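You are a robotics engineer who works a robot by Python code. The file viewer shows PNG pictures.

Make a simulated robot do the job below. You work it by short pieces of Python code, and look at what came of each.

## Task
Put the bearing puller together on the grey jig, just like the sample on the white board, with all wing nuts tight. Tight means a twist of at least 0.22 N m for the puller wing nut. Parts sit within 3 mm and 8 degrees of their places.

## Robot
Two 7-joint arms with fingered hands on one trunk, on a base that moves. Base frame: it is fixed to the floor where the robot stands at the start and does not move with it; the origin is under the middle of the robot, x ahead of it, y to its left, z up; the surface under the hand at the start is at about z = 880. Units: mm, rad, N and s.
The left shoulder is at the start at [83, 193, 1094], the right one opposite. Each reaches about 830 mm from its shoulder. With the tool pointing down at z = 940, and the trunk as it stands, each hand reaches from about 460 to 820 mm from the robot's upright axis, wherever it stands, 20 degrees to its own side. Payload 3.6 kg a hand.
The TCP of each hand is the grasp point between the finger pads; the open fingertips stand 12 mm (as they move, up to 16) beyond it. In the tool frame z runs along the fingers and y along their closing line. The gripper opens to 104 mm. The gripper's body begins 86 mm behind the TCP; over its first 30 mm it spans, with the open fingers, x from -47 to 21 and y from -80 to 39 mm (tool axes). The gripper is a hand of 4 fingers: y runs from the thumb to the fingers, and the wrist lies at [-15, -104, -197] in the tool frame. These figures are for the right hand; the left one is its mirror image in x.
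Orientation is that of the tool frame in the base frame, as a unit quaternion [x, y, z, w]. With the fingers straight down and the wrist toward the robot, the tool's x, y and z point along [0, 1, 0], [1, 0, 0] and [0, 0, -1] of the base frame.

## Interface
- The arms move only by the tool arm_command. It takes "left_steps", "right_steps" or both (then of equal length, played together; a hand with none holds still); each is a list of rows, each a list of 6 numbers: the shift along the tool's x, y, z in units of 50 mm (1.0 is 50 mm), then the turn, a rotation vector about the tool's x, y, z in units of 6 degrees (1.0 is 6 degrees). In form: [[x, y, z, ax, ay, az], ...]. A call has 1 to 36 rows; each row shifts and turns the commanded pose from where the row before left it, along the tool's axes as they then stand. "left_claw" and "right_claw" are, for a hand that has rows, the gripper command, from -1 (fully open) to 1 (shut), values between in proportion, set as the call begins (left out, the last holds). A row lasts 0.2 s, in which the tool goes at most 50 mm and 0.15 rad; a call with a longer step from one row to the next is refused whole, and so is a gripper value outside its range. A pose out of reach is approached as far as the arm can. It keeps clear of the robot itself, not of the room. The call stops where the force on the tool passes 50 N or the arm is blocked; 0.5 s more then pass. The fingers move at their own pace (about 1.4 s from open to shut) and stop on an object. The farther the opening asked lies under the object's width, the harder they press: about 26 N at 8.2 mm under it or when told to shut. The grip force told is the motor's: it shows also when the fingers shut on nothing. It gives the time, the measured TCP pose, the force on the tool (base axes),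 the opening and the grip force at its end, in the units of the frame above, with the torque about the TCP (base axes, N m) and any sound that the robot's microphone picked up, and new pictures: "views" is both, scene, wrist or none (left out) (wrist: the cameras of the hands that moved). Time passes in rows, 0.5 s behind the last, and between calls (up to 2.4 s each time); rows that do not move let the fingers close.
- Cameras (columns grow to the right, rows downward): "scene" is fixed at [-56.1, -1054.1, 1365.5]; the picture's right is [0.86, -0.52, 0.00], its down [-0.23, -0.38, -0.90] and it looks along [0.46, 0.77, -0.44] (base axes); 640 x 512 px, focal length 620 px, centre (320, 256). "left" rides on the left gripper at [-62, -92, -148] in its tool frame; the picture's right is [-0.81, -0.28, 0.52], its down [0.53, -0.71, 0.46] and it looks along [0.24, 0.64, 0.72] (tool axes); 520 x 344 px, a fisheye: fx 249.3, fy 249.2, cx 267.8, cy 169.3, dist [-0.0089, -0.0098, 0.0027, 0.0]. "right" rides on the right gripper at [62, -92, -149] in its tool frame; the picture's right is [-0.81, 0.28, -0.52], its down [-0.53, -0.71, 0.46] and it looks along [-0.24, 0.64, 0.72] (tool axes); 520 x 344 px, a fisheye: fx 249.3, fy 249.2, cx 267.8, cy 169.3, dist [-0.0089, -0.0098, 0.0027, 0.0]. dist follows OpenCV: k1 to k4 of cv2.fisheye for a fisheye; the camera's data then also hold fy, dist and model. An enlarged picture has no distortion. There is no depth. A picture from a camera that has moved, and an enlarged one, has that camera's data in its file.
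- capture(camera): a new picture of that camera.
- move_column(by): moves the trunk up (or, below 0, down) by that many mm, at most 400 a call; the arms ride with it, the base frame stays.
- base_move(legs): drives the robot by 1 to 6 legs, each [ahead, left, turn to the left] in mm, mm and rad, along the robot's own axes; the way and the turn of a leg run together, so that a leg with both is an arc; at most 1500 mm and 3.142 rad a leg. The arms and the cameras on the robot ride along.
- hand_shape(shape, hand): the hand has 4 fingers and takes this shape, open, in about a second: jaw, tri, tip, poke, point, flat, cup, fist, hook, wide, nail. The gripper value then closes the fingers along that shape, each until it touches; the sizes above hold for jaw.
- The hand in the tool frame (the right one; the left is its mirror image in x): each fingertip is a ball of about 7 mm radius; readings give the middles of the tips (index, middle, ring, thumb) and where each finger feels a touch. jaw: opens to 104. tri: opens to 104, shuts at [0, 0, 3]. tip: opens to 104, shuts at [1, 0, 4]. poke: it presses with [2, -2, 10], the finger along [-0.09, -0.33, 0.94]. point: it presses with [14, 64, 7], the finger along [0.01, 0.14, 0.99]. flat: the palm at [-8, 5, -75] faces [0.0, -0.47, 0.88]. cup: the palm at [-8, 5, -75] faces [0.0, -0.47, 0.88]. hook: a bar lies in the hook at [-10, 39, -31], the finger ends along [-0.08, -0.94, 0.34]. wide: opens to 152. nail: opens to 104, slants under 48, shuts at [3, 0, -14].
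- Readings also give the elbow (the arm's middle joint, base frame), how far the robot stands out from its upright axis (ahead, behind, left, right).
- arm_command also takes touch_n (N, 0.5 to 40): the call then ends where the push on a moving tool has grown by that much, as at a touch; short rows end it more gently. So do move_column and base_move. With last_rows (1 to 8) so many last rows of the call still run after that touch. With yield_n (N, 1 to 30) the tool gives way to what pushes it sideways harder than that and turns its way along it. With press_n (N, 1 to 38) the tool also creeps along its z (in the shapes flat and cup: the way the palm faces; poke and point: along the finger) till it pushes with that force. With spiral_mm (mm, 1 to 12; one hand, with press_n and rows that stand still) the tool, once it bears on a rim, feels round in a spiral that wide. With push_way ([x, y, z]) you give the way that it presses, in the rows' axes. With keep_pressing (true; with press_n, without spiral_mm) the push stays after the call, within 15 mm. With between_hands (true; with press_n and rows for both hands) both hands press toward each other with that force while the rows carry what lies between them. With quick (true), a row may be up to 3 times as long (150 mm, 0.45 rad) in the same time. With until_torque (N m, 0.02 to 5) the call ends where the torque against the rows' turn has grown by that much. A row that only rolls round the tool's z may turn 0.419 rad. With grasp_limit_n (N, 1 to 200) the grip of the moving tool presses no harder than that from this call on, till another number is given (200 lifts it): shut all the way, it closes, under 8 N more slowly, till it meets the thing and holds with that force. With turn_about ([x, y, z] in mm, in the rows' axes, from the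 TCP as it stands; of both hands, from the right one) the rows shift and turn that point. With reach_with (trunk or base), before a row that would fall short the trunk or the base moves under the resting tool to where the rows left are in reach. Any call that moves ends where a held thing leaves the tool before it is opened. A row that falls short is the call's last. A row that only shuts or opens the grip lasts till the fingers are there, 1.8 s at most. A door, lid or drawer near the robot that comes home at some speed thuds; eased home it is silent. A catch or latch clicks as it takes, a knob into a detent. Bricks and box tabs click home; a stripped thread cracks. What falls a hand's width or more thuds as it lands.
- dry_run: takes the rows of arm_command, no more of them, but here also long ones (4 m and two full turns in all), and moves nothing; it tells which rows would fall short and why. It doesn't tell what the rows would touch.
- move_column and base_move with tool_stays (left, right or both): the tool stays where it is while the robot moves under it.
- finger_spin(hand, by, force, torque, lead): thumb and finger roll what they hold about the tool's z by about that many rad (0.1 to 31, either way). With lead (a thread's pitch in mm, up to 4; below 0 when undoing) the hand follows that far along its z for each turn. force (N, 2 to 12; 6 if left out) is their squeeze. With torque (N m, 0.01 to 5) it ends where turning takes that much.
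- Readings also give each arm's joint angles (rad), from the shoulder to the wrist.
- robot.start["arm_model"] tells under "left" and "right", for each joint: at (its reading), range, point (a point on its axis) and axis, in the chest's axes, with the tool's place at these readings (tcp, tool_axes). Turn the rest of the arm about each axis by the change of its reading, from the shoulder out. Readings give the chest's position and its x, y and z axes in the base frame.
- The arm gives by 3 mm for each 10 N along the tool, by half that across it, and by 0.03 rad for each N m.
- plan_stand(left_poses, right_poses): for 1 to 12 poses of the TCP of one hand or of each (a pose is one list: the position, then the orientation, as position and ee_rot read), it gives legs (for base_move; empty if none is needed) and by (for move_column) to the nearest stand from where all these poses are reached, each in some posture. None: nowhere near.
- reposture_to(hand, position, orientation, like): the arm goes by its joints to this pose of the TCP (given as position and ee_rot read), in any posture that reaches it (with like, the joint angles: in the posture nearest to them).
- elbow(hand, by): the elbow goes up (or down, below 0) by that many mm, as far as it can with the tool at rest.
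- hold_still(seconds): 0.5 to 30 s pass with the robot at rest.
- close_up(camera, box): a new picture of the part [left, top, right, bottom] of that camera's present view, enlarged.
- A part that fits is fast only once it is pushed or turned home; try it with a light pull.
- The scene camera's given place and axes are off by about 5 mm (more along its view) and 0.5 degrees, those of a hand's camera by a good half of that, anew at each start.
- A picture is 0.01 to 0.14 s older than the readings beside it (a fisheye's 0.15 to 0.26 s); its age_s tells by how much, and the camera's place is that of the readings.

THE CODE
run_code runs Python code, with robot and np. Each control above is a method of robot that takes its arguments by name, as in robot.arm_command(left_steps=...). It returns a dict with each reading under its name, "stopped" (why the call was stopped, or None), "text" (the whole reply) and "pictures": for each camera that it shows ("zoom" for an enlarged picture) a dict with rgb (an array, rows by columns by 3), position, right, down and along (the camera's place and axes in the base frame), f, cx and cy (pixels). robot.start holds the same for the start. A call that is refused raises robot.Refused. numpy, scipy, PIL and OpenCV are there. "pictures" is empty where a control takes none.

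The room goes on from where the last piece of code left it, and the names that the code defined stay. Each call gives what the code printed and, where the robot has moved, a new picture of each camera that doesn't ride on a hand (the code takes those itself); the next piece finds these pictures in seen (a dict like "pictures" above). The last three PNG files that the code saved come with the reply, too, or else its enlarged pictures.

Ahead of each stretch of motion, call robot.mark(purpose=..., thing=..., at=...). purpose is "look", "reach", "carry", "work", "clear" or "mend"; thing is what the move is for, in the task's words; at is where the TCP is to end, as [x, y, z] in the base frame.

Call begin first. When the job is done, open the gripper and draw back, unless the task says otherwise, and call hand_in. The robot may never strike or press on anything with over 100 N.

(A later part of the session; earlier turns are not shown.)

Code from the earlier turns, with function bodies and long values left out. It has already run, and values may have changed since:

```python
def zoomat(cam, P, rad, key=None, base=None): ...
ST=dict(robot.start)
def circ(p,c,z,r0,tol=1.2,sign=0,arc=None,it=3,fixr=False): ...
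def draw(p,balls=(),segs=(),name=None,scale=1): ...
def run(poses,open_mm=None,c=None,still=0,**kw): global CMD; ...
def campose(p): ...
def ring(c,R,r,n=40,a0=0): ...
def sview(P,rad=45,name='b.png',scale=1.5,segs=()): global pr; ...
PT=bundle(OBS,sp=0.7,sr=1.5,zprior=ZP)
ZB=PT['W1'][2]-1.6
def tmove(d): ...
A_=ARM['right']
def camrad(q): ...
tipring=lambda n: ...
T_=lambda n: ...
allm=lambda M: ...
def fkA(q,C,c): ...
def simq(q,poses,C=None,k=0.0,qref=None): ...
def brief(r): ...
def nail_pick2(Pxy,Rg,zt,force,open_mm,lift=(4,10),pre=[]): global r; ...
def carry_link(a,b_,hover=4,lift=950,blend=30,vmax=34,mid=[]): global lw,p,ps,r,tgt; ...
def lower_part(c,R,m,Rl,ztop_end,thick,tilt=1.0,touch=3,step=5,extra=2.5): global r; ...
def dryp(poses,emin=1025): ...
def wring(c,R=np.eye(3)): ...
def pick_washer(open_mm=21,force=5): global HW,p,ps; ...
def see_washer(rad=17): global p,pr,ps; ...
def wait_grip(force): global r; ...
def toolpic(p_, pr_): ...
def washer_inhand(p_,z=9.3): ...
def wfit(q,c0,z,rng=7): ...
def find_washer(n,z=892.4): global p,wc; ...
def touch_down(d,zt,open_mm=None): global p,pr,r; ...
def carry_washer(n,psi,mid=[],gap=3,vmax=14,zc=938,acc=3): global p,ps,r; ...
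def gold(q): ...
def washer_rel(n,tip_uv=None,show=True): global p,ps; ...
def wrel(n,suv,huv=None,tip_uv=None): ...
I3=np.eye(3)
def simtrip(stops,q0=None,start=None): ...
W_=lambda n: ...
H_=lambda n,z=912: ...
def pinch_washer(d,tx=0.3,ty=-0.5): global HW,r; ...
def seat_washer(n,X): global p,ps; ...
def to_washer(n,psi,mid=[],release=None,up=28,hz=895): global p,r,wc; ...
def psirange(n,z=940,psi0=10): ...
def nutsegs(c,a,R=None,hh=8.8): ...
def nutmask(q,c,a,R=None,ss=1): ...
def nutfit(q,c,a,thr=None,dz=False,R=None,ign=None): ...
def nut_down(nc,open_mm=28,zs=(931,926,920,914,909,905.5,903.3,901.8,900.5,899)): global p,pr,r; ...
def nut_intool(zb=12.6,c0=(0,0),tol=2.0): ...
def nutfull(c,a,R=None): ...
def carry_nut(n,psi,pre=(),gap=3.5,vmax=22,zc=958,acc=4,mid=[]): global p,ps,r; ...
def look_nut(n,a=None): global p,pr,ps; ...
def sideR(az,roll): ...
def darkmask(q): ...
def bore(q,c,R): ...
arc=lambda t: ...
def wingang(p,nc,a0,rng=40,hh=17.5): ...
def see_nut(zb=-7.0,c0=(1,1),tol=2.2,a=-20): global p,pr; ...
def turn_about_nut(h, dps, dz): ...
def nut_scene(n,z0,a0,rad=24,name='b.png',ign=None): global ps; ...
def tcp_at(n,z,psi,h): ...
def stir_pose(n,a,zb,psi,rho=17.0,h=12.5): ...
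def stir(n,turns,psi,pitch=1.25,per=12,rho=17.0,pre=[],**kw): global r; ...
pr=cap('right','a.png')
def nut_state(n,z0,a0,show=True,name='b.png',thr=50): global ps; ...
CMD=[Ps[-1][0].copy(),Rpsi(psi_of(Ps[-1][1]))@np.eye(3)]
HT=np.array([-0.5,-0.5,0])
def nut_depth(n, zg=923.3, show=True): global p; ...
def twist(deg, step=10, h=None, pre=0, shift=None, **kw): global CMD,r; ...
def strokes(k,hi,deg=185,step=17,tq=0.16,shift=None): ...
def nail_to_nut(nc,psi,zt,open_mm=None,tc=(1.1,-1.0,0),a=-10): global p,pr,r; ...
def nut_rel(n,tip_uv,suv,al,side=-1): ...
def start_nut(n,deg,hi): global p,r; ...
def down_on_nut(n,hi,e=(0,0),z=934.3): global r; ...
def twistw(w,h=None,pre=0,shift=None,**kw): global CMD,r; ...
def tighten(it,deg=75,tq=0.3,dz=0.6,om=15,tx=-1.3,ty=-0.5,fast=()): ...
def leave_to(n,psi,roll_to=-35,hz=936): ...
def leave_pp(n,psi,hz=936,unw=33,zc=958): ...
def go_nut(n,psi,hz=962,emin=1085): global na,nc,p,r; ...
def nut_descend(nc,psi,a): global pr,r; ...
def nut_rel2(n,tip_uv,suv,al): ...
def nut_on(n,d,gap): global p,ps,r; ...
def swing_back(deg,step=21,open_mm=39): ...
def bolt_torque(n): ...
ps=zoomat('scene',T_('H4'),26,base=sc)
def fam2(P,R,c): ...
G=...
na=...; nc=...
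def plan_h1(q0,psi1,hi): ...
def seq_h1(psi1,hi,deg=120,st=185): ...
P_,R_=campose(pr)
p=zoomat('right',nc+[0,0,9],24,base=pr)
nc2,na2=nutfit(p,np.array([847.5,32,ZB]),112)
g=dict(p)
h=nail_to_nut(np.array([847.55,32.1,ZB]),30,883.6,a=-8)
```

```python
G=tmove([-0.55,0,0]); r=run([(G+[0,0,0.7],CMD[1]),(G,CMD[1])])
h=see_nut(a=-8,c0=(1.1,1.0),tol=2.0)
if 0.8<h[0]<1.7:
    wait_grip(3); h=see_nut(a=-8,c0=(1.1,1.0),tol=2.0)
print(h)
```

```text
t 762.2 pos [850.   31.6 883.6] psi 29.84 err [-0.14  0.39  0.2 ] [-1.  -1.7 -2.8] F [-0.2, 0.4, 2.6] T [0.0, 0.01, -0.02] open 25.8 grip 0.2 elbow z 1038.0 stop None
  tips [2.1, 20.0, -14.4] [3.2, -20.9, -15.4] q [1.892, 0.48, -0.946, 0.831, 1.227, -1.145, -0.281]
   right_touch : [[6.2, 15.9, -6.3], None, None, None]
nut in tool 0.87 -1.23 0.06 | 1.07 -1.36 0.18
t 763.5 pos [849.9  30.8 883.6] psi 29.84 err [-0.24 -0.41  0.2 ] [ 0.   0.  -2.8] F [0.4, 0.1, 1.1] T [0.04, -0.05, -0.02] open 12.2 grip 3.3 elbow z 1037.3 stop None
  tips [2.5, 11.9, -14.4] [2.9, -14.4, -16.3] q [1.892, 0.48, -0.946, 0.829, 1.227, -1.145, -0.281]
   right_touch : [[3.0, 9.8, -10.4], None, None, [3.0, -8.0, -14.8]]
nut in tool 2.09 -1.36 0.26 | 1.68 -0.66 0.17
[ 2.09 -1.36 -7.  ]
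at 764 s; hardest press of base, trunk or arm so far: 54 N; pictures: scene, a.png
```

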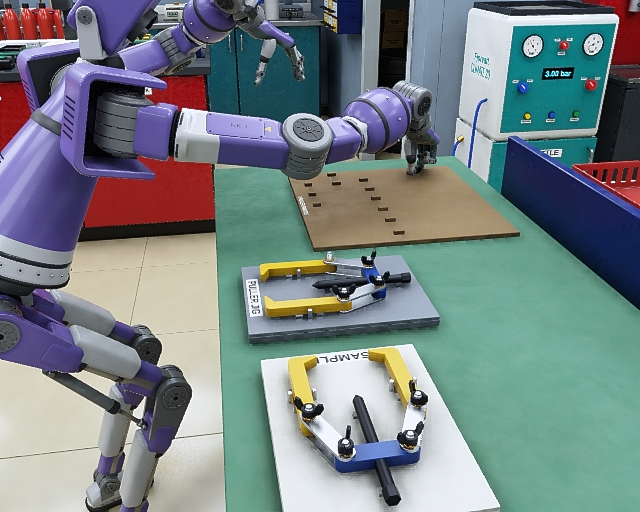

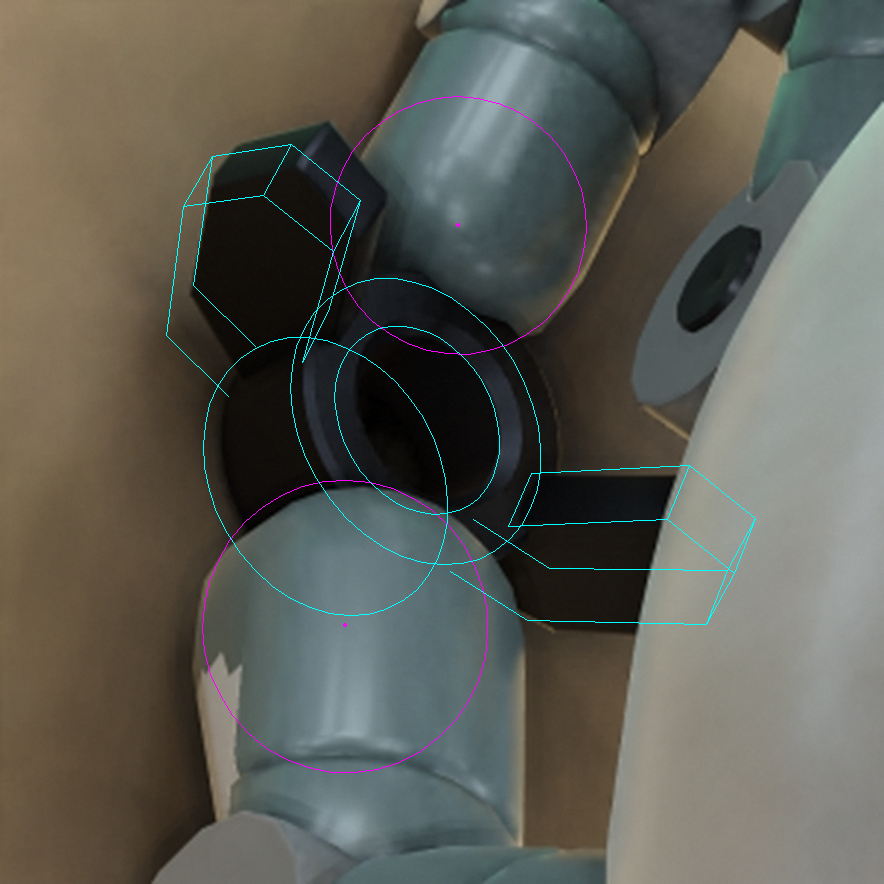

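```python
h=see_nut(a=-12,c0=(1.1,0.8),tol=0.6); print(h)
```

```text
nut in tool 1.07 -0.19 0.07 | 1.21 -0.31 0.17
[ 1.07 -0.19 -7.  ]
at 764 s; hardest press of base, trunk or arm so far: 54 N; pictures: a.png
```

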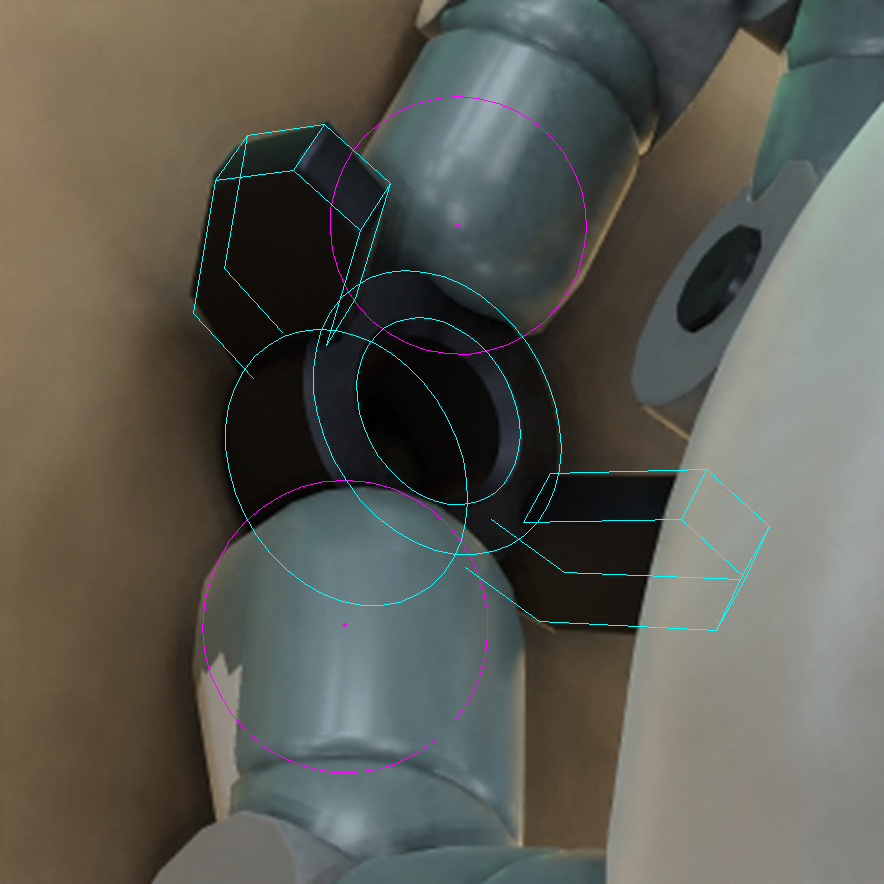

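```python
HN=np.array([1.15,-0.25,-6.8])
ok=carry_nut('H1',10,pre=(2,6,12),zc=948,vmax=27,acc=4.5,gap=4.5); print(ok)
```

```text
dry: 32 every row is in reach | elbow low 1040 clear 15 end [  41. -232. 1165.] camrad 90 margin 0.29
t 770.3 pos [ 408.8 -300.8  928.8] psi 10.07 err [ 0.06 -1.11 -1.2 ] [-3.1  2.6  1.2] F [-0.5, 0.0, 0.0] T [-0.01, -0.01, 0.0] open 10.4 grip 3.5 elbow z 1167.7 stop None
  tips [4.2, 11.4, -13.8] [1.9, -15.4, -15.3] q [1.754, 2.274, -1.349, 1.965, 2.121, -0.838, -0.6]
   right_mean force : [-0.03, -0.41, -0.03]
   right_touch : [[2.0, 5.6, -10.2], None, None, [2.7, -8.8, -15.0]]
campose [ 408.46 -300.44  929.77]
True
at 770 s; hardest press of base, trunk or arm so far: 54 N; pictures: scene, b.png, a.png
```

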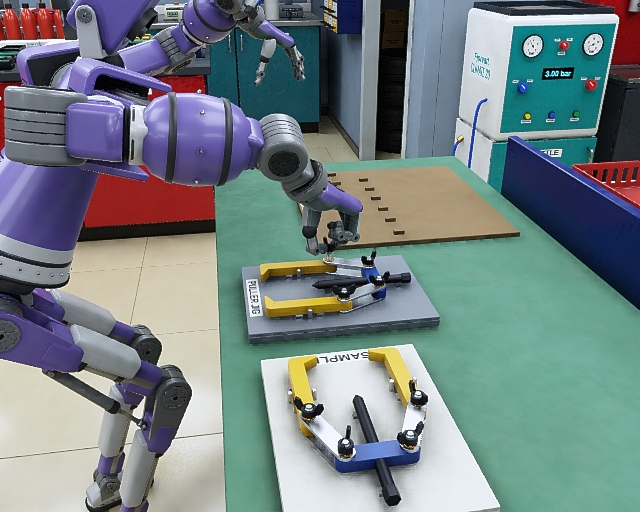

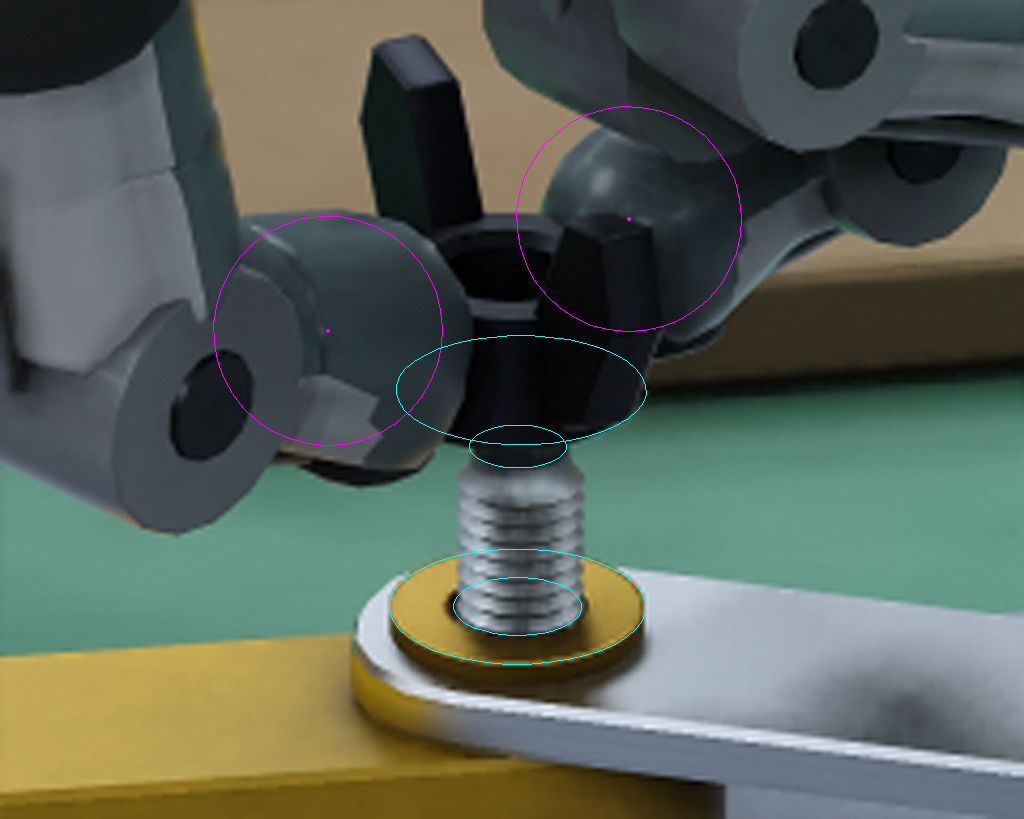

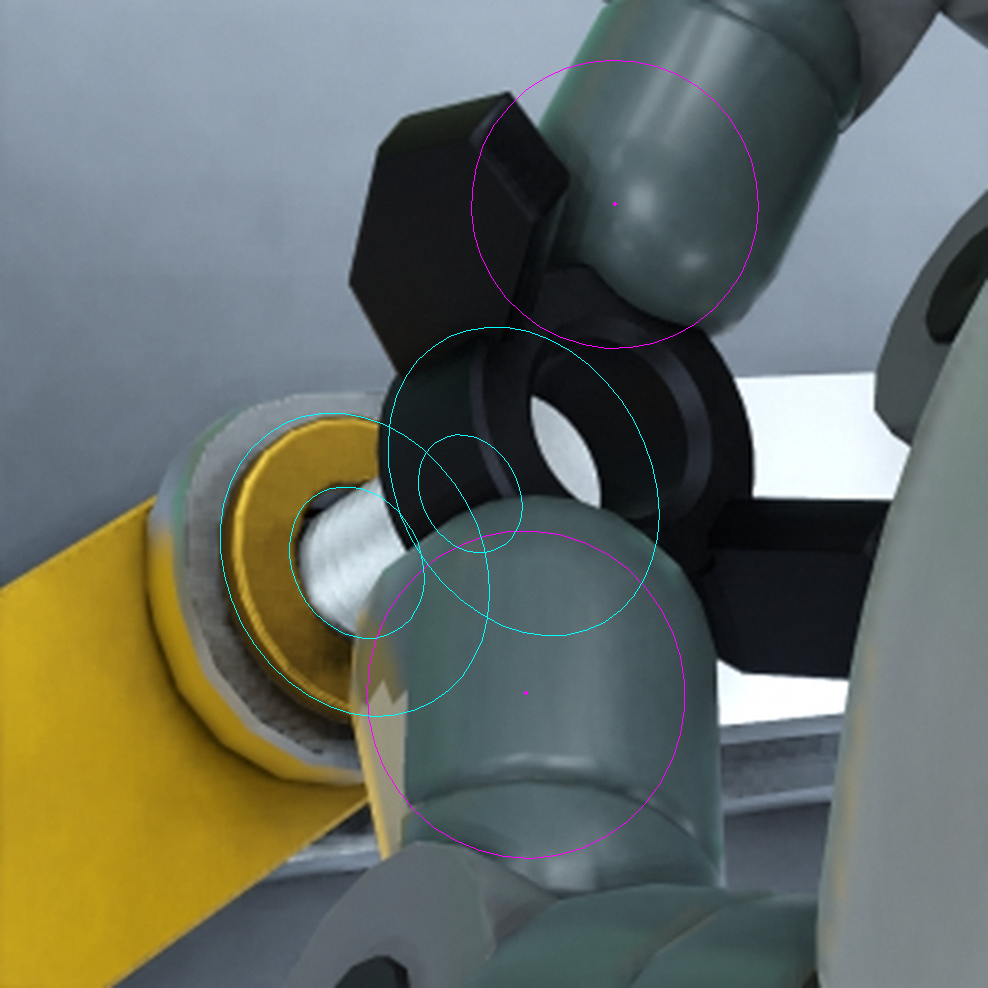

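```python
h=see_nut(a=-12,c0=(1.15,0.3),tol=0.8); print(h); HN=np.array([h[0],h[1],-6.8])
look_nut('H1')
d=nut_rel2('H1',(480,496),(508,268),-12)
g=dict(ps); g['rgb']=(np.clip(ps['rgb'].astype(np.float32)/110,0,1)**0.7*255).astype(np.uint8); draw(g,(),nutsegs(T_('H1')+d,10+90-12)+[tipring('H1')],name='b.png',scale=1.6)
```

```text
nut in tool 1.53 -0.69 0.05 | 1.6 -0.98 0.19
[ 1.53 -0.69 -7.  ]
campose [ 408.46 -300.44  929.77]
nut base rel tip [-0.72 -0.09  3.74] [0.1 0.1] align [-0.1   0.43 -0.21]
at 770 s; hardest press of base, trunk or arm so far: 54 N; pictures: a.png, b.png
```

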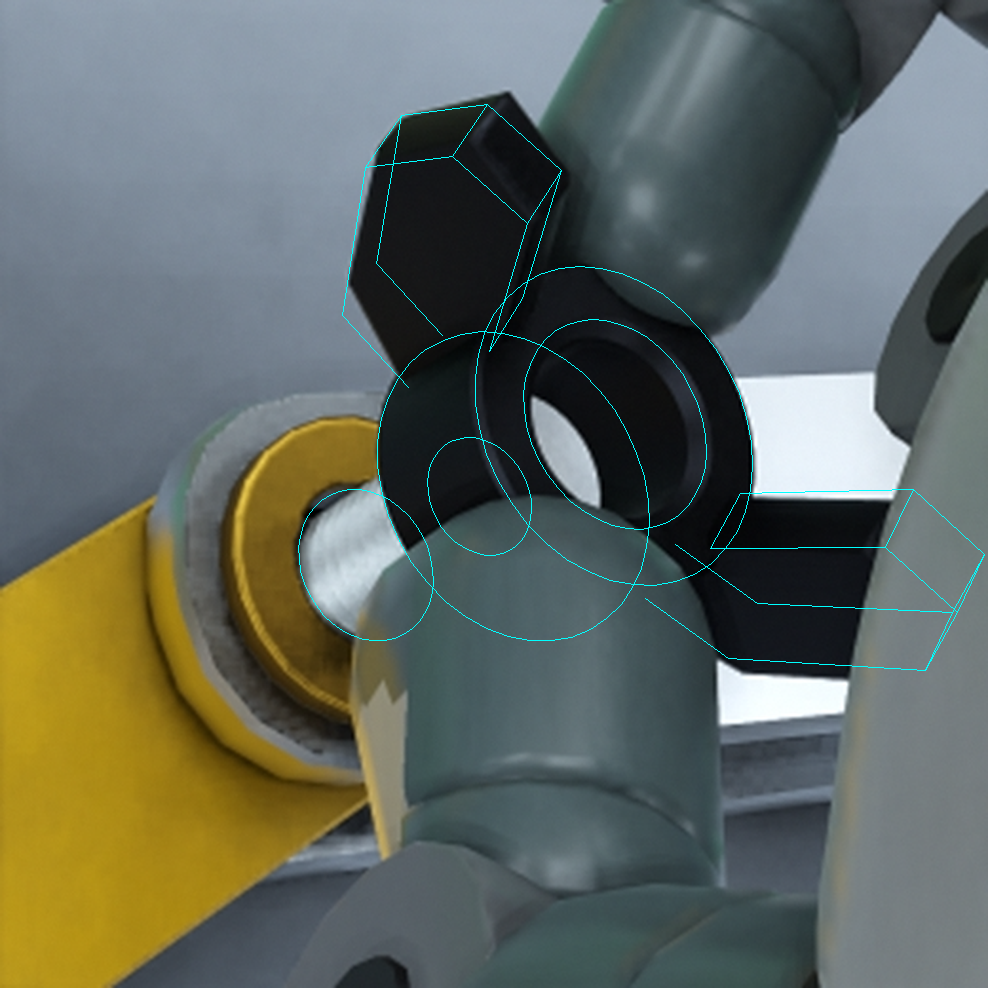

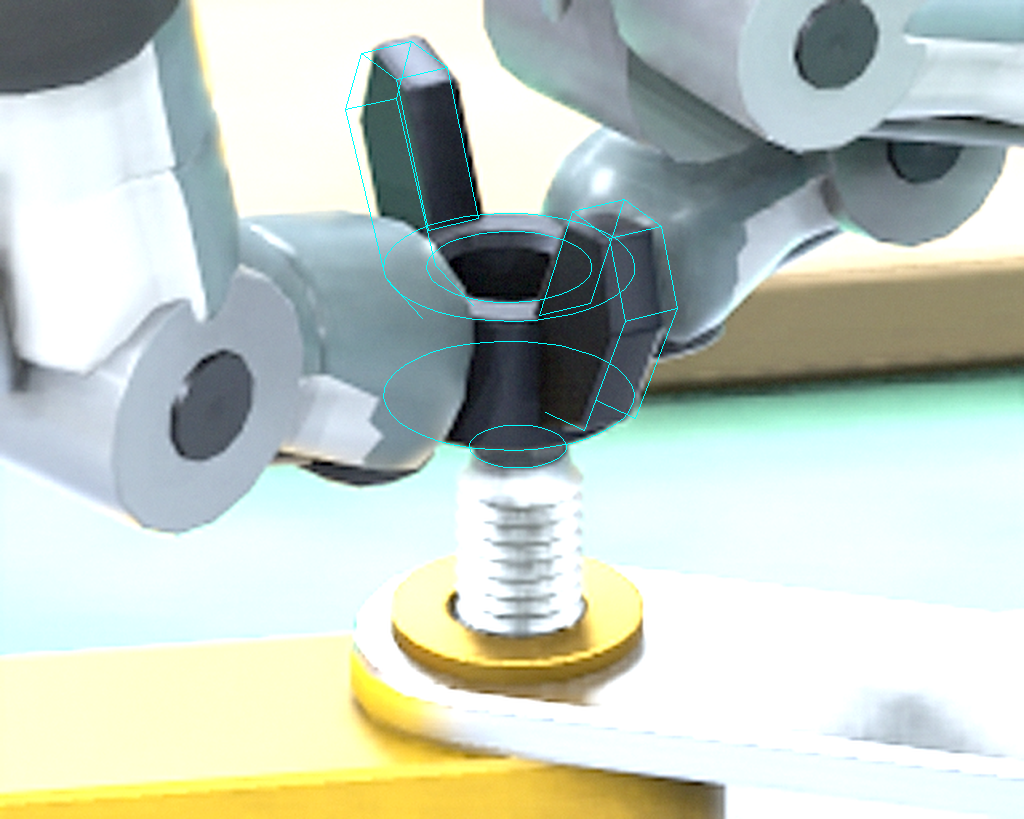

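```python
nut_on('H1',(0.85,0.0),3.7)
```

```text
dry: 11 every row is in reach | elbow low 1167 clear 192 end [  43. -232. 1167.] camrad 90 margin 0.29
t 772.7 pos [ 409.4 -301.7  919.2] psi 10.07 err [-0.19 -2.01  2.4 ] [-0.2  2.8  1.2] F [0.7, -1.5, 0.7] T [0.0, -0.01, -0.03] open 11.1 grip 2.6 elbow z 1167.0 stop stopped in row 9 (right hand): the force on the tool changed by as much as was asked; the commanded pose now lies on the row's line, as far along as the tool got
  tips [4.2, 11.4, -13.8] [2.9, -15.6, -14.9] q [1.758, 2.265, -1.381, 1.965, 2.112, -0.812, -0.607]
   right_touch : [[1.9, 6.7, -11.3], None, None, [4.2, -9.3, -14.5]]
went down 10.799999999999955
campose [ 408.83 -300.61  919.53]
at 773 s; hardest press of base, trunk or arm so far: 54 N; pictures: scene, b.png, a.png
```

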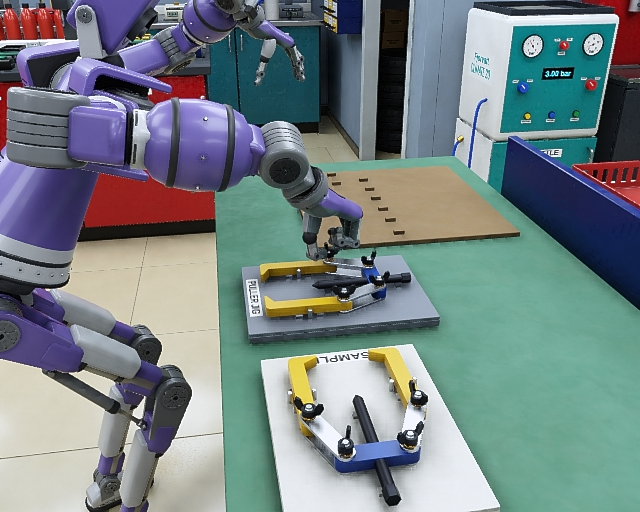

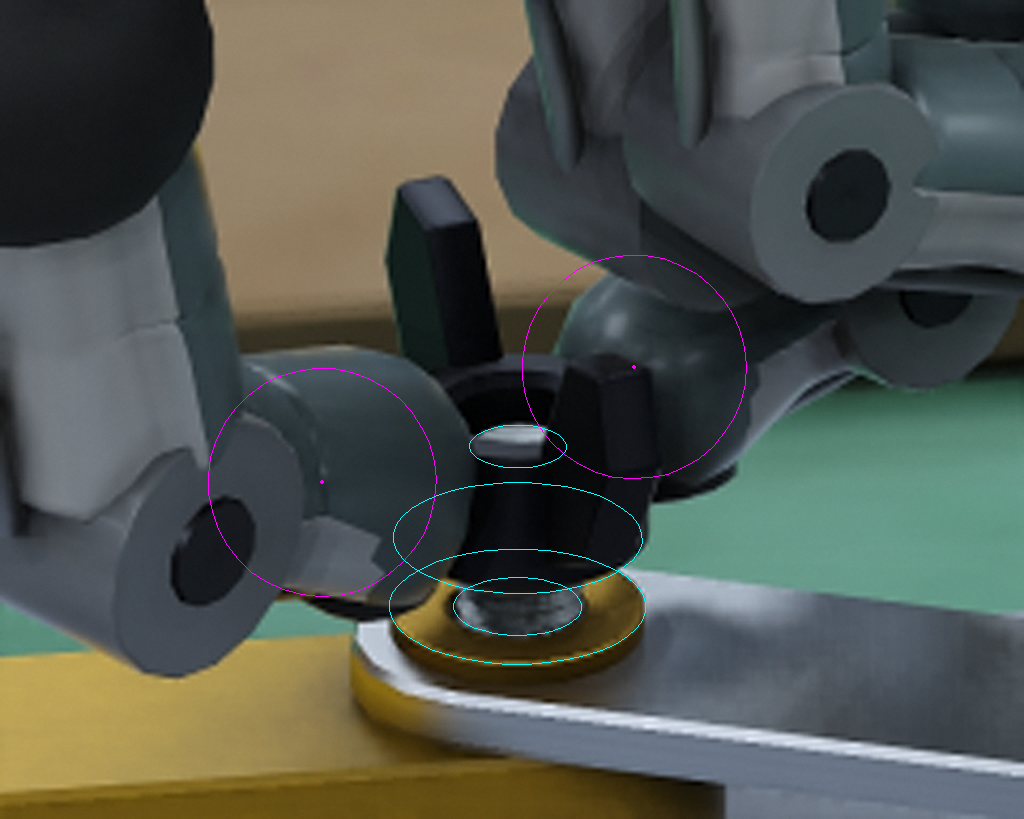

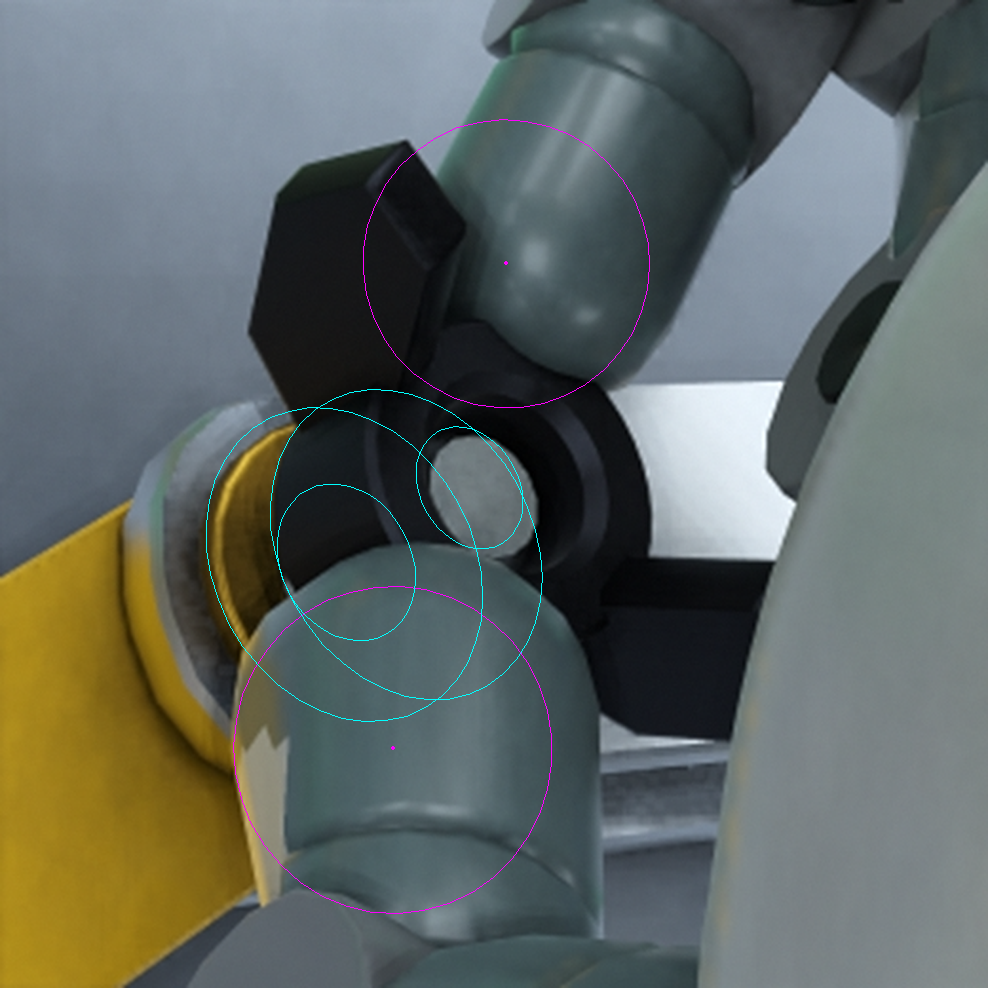

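```python
o=simq(ST['right_joint angles'],turn_about_nut(HN,-np.arange(10,125,10),np.zeros(12)))
for x in o[::2]+[o[-1]]: print(x[0].round(2),x[1].round(),int(camrad(x[0])))
if min(min((x[0]-A_.lo).min(),(A_.hi-x[0]).min()) for x in o)>0.05:
    ok=start_nut('H1',120,55); print(ok, camrad(np.array(ST['right_joint angles'])))
    if ok: nut_depth('H1',925.9); nut_state('H1',925.9,-35)
```

```text
[ 1.66  2.32 -1.36  2.05  2.02 -0.67 -0.36] [  40. -223. 1190.] 91
[ 1.33  2.42 -1.26  2.19  1.69 -0.39  0.34] [  65. -202. 1258.] 79
[ 1.28  2.41 -1.19  2.29  1.18 -0.57  1.17] [  74. -202. 1266.] 55
[ 1.28  2.34 -1.1   2.35  1.09 -0.91  1.6 ] [  88. -216. 1255.] 20
[ 1.21  2.24 -0.96  2.33  1.15 -1.22  1.93] [ 117. -232. 1246.] 17
[ 1.12  2.12 -0.81  2.26  1.27 -1.5   2.21] [ 150. -249. 1229.] 49
[ 1.08  2.06 -0.74  2.21  1.34 -1.62  2.34] [ 164. -256. 1219.] 62
dry: 12 every row is in reach | elbow low 1178 clear 203 end [ 165. -255. 1220.] camrad 62 margin 0.12
t 775.5 pos [ 408.2 -299.7  919.1] psi -110.04 err [ 1.23 -1.28 -0.1 ] [ 1.6 -2.3 -0.6] F [0.9, 0.7, 2.2] T [-0.09, 0.05, 0.06] open 11.0 grip 5.0 elbow z 1227.8 stop None
  tips [3.6, 12.1, -12.8] [2.0, -14.3, -15.8] q [1.012, 2.091, -0.714, 2.201, 1.356, -1.567, 2.344]
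   right_touch : [[0.6, 6.9, -9.0], None, None, [2.1, -8.8, -15.3]]
dry: 15 every row is in reach | elbow low 1126 clear 151 end [ 102. -266. 1126.] camrad 52 margin 0.13
t 779.9 pos [ 410.2 -298.2  956.5] psi 55.20 err [ 2.03 -0.3  -1.5 ] [ 7.6 -2.4  3.4] F [-0.2, -0.3, -0.1] T [-0.03, -0.02, -0.03] open 25.3 grip 0.1 elbow z 1117.8 stop None
  tips [2.6, 20.3, -12.9] [2.0, -21.3, -15.3] q [1.993, 2.011, -1.314, 1.609, 2.271, -1.511, -1.3]
t 780.8 pos [ 410.3 -298.2  956.3] psi 55.20 err [ 2.13 -0.3  -1.7 ] [ 5.7 -1.8  3.4] F [0.1, 0.4, -0.6] T [0.01, -0.02, -0.02] open 96.3 grip 0.1 elbow z 1117.8 stop None
  tips [0.4, 55.8, 3.6] [-0.4, -57.8, 1.9] q [1.99, 2.011, -1.312, 1.611, 2.267, -1.51, -1.295]
True 50.506066574396584
tip [ 2.   -0.77  0.  ] 0.02 nut base 925.94 fit 0.03 across -0.03
wings 157.56210109247556
H1 side 0.57 base z 924.61 wings -18.3
at 781 s; hardest press of base, trunk or arm so far: 54 N; pictures: scene, a.png, b.png
```

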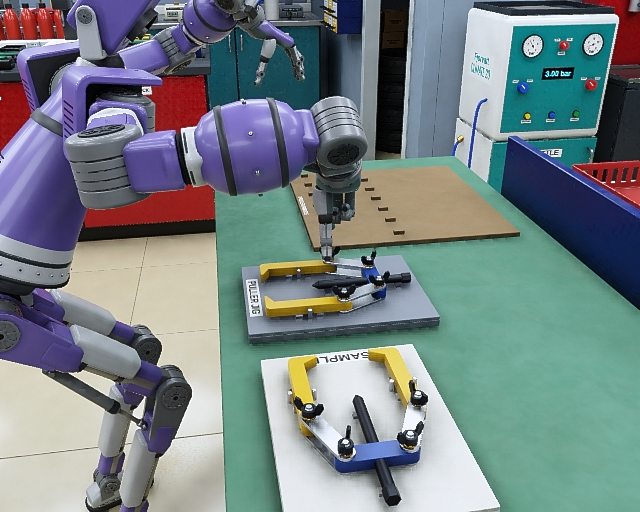

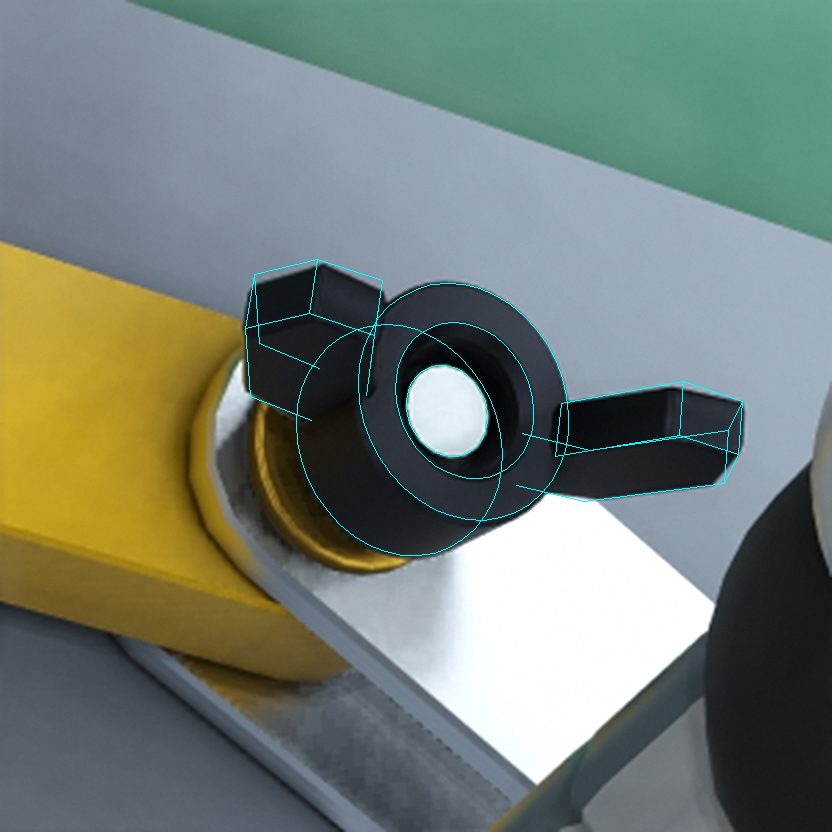

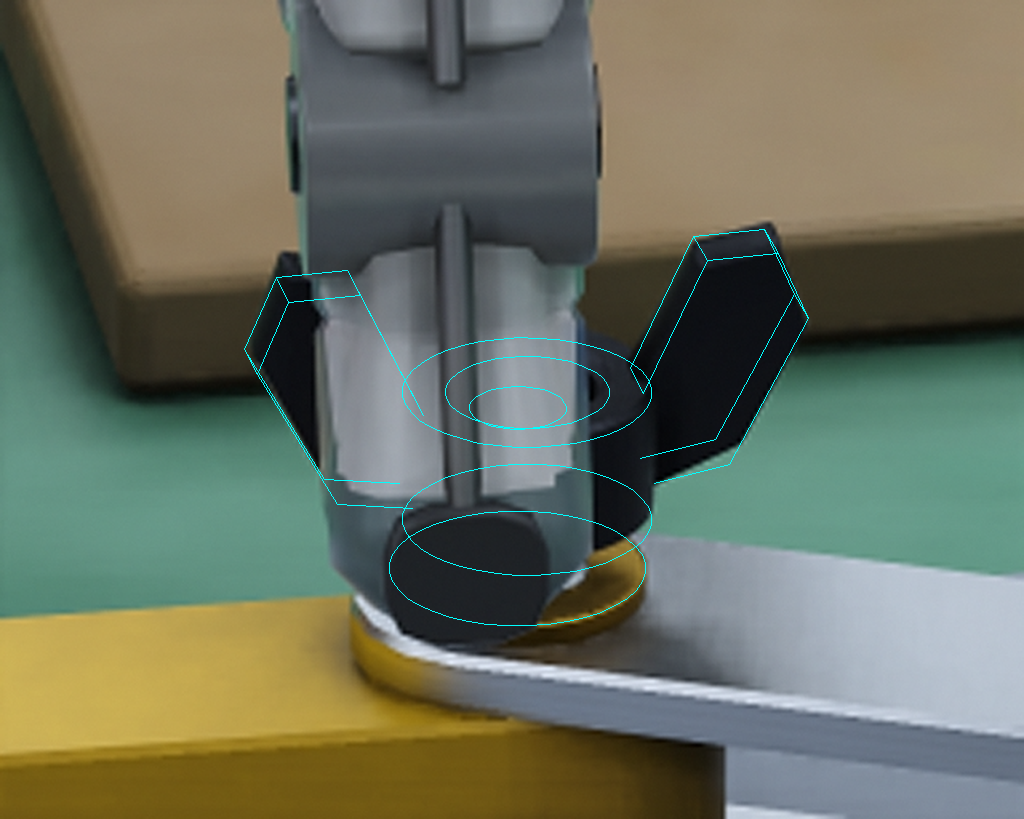

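```python
print(campose(pr)[0],CMD[0],tcp_at('H1',934,55,HT))
if down_on_nut('H1',55,(1.9,-0.75)):
    print(CMD[0]); ok=strokes(2,55); print(ok, camrad(np.array(ST['right_joint angles'])))
    nut_depth('H1',924.8); P_,R_=campose(pr); print(P_)
```

```text
[ 409.02 -298.59  956.94] [ 409.06 -298.2   957.17] [ 408.17 -297.9   934.  ]
dry: 6 every row is in reach | elbow low 1116 clear 141 end [ 102. -268. 1116.] camrad 55 margin 0.50
t 782.6 pos [ 412.4 -299.6  933.5] psi 55.09 err [ 2.29 -1.34 -0.8 ] [ 1.9 -0.6  1.5] F [0.7, -0.2, -0.7] T [-0.03, 0.0, -0.01] open 43.9 grip 0.0 elbow z 1120.1 stop None
  tips [0.2, 27.7, 4.0] [0.0, -30.0, 2.6] q [1.988, 2.012, -1.384, 1.618, 2.271, -1.45, -1.339]
[ 410.11 -298.26  934.3 ]
dry: 12 every row is in reach | elbow low 1119 clear 144 end [ 187. -273. 1174.] camrad 83 margin 0.06
t 787.5 pos [ 410.2 -299.6  934.4] psi -129.73 err [-0.09  0.06  0.1 ] [-5.   3.9  4.7] F [-1.7, 1.6, -1.4] T [0.03, 0.0, 0.03] open 10.7 grip 8.1 elbow z 1200.4 stop None
  tips [3.2, 10.8, 4.0] [0.1, -13.7, 2.7] q [0.993, 1.951, -0.567, 2.056, 1.478, -1.859, 2.562]
   right_touch : [[1.8, 7.5, 3.9], None, None, [-0.9, -7.7, 3.4]]
dry: 10 every row is in reach | elbow low 1126 clear 151 end [ 102. -267. 1127.] camrad 57 margin 0.15
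t 791.7 pos [ 410.3 -298.5  933.8] psi 54.98 err [ 0.19 -0.24 -0.5 ] [ 4.4  0.7 -0.4] F [-0.1, 0.4, -0.6] T [0.02, -0.01, 0.01] open 38.2 grip 0.0 elbow z 1122.5 stop None
  tips [0.2, 25.8, 4.0] [-1.0, -26.8, 3.1] q [1.957, 2.016, -1.375, 1.621, 2.285, -1.433, -1.347]
dry: 12 every row is in reach | elbow low 1126 clear 151 end [ 189. -269. 1191.] camrad 81 margin 0.12
t 796.2 pos [ 409.9 -299.4  934.1] psi -129.62 err [-0.39  0.26 -0.2 ] [-7.5  2.7  6.6] F [-2.3, 1.0, 1.1] T [-0.01, 0.03, 0.04] open 9.3 grip 7.4 elbow z 1212.0 stop None
  tips [0.3, 11.0, 4.2] [0.2, -13.7, 2.8] q [0.902, 2.011, -0.529, 2.056, 1.518, -1.789, 2.567]
   right_touch : [[0.7, 7.4, 4.2], None, None, [1.5, -9.0, 2.5]]
dry: 10 every row is in reach | elbow low 1128 clear 153 end [ 102. -266. 1128.] camrad 57 margin 0.13
t 800.1 pos [ 410.7 -298.6  934.5] psi 55.20 err [ 0.59 -0.34  0.2 ] [0.  0.  3.4] F [-0.4, -0.4, 0.2] T [0.01, 0.01, -0.03] open 39.6 grip 0.1 elbow z 1129.7 stop None
  tips [-0.7, 27.2, 3.4] [-0.2, -26.8, 2.5] q [1.916, 2.019, -1.347, 1.62, 2.299, -1.428, -1.36]
True 56.64116828729761
tip [ 1.16 -0.53  0.  ] 0.03 nut base 924.72 fit 0.05 across -0.01
wings 173.00000000000006
[ 409.86 -297.99  934.42]
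at 800 s; hardest press of base, trunk or arm so far: 54 N; pictures: scene, a.png
```

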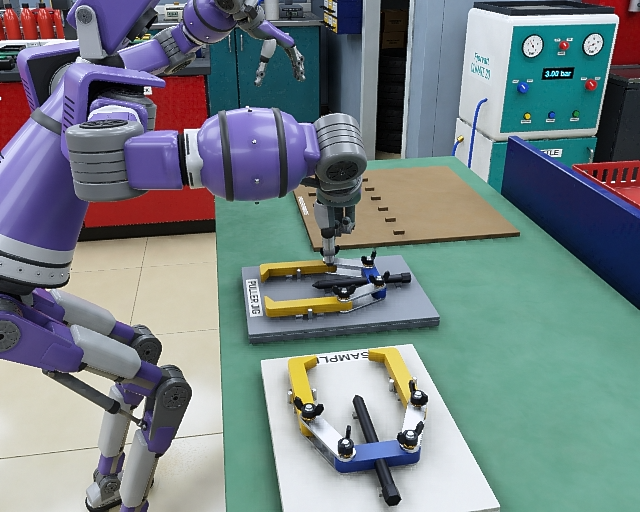

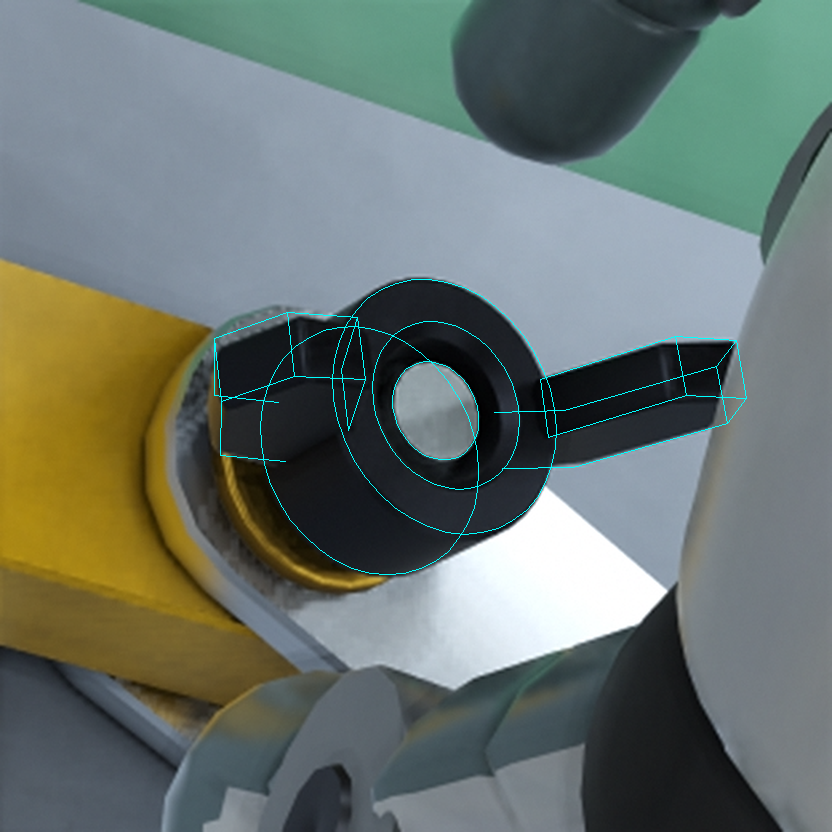

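```python
robot.mark(purpose='work',thing='wing nut',at=(CMD[0]+[-0.7,0.1,0]).tolist())
ok=strokes(4,55,shift=np.array([-0.7,0.1,0])); print(ok, camrad(np.array(ST['right_joint angles'])))
nut_depth('H1',922.3); P_,R_=campose(pr); print(P_)
```

```text
dry: 12 every row is in reach | elbow low 1130 clear 155 end [ 198. -251. 1236.] camrad 75 margin 0.11
t 804.9 pos [ 409.3 -299.7  933.3] psi -129.73 err [-0.29 -0.14 -1.  ] [-3.1  3.2  4.7] F [0.0, 1.3, -0.5] T [-0.01, 0.0, 0.03] open 9.6 grip 7.6 elbow z 1224.4 stop None
  tips [0.9, 12.1, 3.6] [0.0, -12.5, 3.1] q [0.873, 2.035, -0.522, 2.054, 1.538, -1.756, 2.567]
   right_touch : [[-0.1, 6.7, 4.0], None, None, [1.5, -8.0, 3.6]]
dry: 10 every row is in reach | elbow low 1130 clear 155 end [ 101. -267. 1131.] camrad 58 margin 0.12
t 808.9 pos [ 408.7 -298.4  934.1] psi 55.45 err [-0.71 -0.24 -0.2 ] [ 2.6 -5.   7.8] F [-0.2, -0.2, -0.2] T [-0.03, -0.01, -0.03] open 38.6 grip 0.1 elbow z 1130.1 stop None
  tips [-0.1, 26.0, 3.7] [-0.3, -26.9, 3.3] q [1.913, 2.023, -1.356, 1.623, 2.306, -1.419, -1.374]
dry: 12 every row is in reach | elbow low 1132 clear 157 end [ 199. -250. 1239.] camrad 75 margin 0.10
t 813.5 pos [ 408.3 -299.7  933.8] psi -129.88 err [-1.29 -0.14 -0.5 ] [0.  0.  2.1] F [-1.0, 0.6, -0.8] T [-0.02, 0.02, -0.01] open 9.9 grip 3.7 elbow z 1231.9 stop None
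  tips [0.9, 11.2, 3.7] [0.5, -15.5, 3.0] q [0.852, 2.054, -0.522, 2.051, 1.552, -1.73, 2.567]
   right_touch : [[-0.1, 6.3, 4.1], None, None, [0.7, -8.7, 3.2]]
dry: 10 every row is in reach | elbow low 1132 clear 157 end [ 101. -267. 1133.] camrad 58 margin 0.12
t 817.5 pos [ 408.9 -298.9  933.8] psi 55.09 err [-0.51 -0.74 -0.5 ] [ 1.9 -0.6  1.5] F [-1.2, -0.5, 0.1] T [-0.02, -0.02, 0.0] open 38.7 grip 0.0 elbow z 1127.5 stop None
  tips [0.3, 26.4, 3.6] [0.9, -28.1, 3.5] q [1.915, 2.025, -1.356, 1.625, 2.302, -1.417, -1.363]
dry: 12 every row is in reach | elbow low 1132 clear 157 end [ 198. -253. 1234.] camrad 76 margin 0.11
t 822.3 pos [ 409.7 -301.7  935.8] psi -129.99 err [ 0.11 -2.14  1.5 ] [-1.4 -3.8  0.2] F [-0.4, -0.8, -0.3] T [0.01, -0.03, 0.05] open 9.6 grip 3.5 elbow z 1222.7 stop None
  tips [1.2, 10.6, 4.6] [0.3, -15.5, 2.9] q [0.871, 2.035, -0.522, 2.051, 1.538, -1.754, 2.571]
   right_touch : [[-0.3, 5.8, 4.7], None, None, [0.3, -10.6, 3.2]]
dry: 10 every row is in reach | elbow low 1129 clear 154 end [ 101. -266. 1130.] camrad 57 margin 0.12
t 826.3 pos [ 409.9 -297.9  934.1] psi 55.45 err [ 0.49  0.26 -0.2 ] [0.  0.  7.8] F [0.3, 0.3, -0.2] T [0.02, 0.02, 0.02] open 39.9 grip 0.1 elbow z 1130.6 stop None
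  tips [1.1, 27.0, 4.1] [-0.5, -26.4, 3.6] q [1.904, 2.023, -1.346, 1.623, 2.307, -1.422, -1.367]
dry: 12 every row is in reach | elbow low 1131 clear 156 end [ 204. -239. 1253.] camrad 72 margin 0.08
t 831.1 pos [ 406.9 -299.6  933.1] psi -129.77 err [-2.69 -0.04 -1.2 ] [-1.9  0.7  4. ] F [-3.2, 0.8, -0.2] T [-0.04, 0.02, 0.05] open 9.4 grip 8.2 elbow z 1229.8 stop None
  tips [1.6, 10.5, 4.0] [-0.3, -14.3, 1.8] q [0.845, 2.054, -0.522, 2.053, 1.55, -1.726, 2.569]
   right_touch : [[0.1, 6.0, 4.2], None, None, [1.1, -10.8, 3.5]]
dry: 10 every row is in reach | elbow low 1131 clear 156 end [ 101. -266. 1131.] camrad 58 margin 0.12
t 835.2 pos [ 409.6 -299.7  933.2] psi 55.34 err [ 0.19 -1.54 -1.1 ] [2.5 1.3 5.9] F [0.3, 0.5, 0.2] T [-0.01, 0.0, -0.01] open 41.0 grip 0.1 elbow z 1126.5 stop None
  tips [0.1, 26.6, 3.9] [0.2, -27.0, 1.8] q [1.911, 2.021, -1.353, 1.621, 2.302, -1.422, -1.365]
True 57.09238499218843
tip [ 2.36 -0.22  0.  ] 0.02 nut base 922.34 fit 0.06 across 0.01
wings 22.500000000000156
[ 409.5  -298.71  933.54]
at 835 s; hardest press of base, trunk or arm so far: 54 N; pictures: scene, a.png
```

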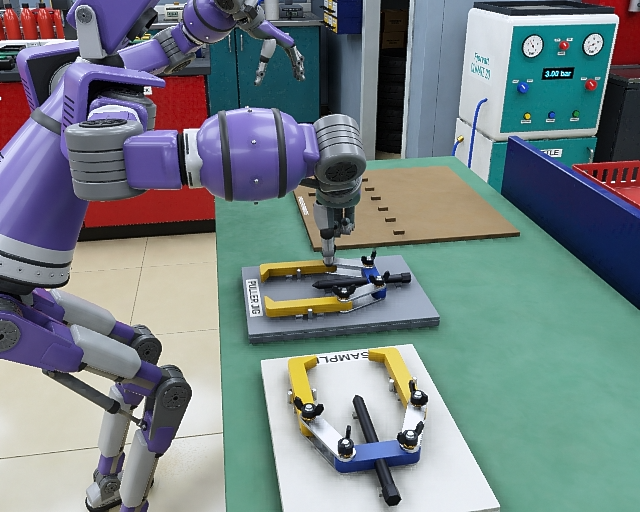

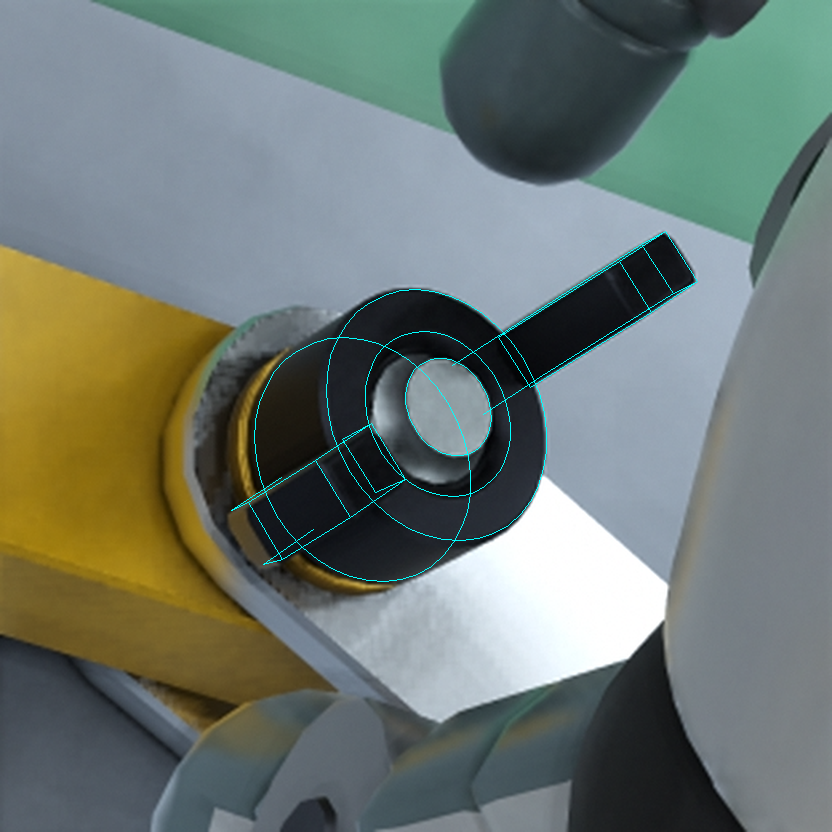

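```python
robot.mark(purpose='work',thing='wing nut',at=CMD[0].tolist())
ok=strokes(1,55); print(ok)
nut_depth('H1',921.7); P_,R_=campose(pr); print(P_,CMD[0])
sg=[tipring('H1'),ring(PT['H1']*[1,1,0]+[0,0,921.2],I3,8),tipring('H2'),ring(PT['H2']*[1,1,0]+[0,0,921.2],I3,8)]
ps=sview(T_('H1')+[0,0,-3],24,scale=1.6,segs=sg)
```

```text
dry: 12 every row is in reach | elbow low 1131 clear 156 end [ 200. -248. 1240.] camrad 75 margin 0.10
t 839.6 pos [ 408.5 -300.4  932.8] psi -129.73 err [-1.09 -0.84 -1.5 ] [-7.5  2.7  4.7] F [-3.8, 3.2, -0.3] T [0.01, 0.01, 0.03] open 10.0 grip 8.4 elbow z 1227.9 stop None
  tips [0.8, 10.3, 4.5] [-1.0, -15.2, 2.7] q [0.852, 2.053, -0.517, 2.056, 1.545, -1.737, 2.569]
   right_touch : [[1.1, 6.1, 3.9], None, None, [1.7, -10.8, 3.4]]
dry: 10 every row is in reach | elbow low 1128 clear 153 end [ 102. -266. 1129.] camrad 57 margin 0.12
t 844.0 pos [ 409.3 -298.   935. ] psi 55.45 err [-0.11  0.16  0.7 ] [ 0.7 -4.4  7.8] F [0.1, 0.5, 0.5] T [-0.02, 0.01, 0.02] open 39.0 grip 0.0 elbow z 1125.1 stop None
  tips [0.3, 25.7, 3.2] [0.7, -28.6, 2.5] q [1.932, 2.019, -1.356, 1.62, 2.299, -1.435, -1.36]
True
tip [ 0.36 -0.43  0.  ] 0.02 nut base 921.66 fit 0.06 across 0.02
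wings 21.50000000000017
[ 408.01 -298.19  934.77] [ 409.41 -298.16  934.3 ]
campose [ 408.01 -298.19  934.77]
at 844 s; hardest press of base, trunk or arm so far: 54 N; pictures: scene, a.png, b.png
```

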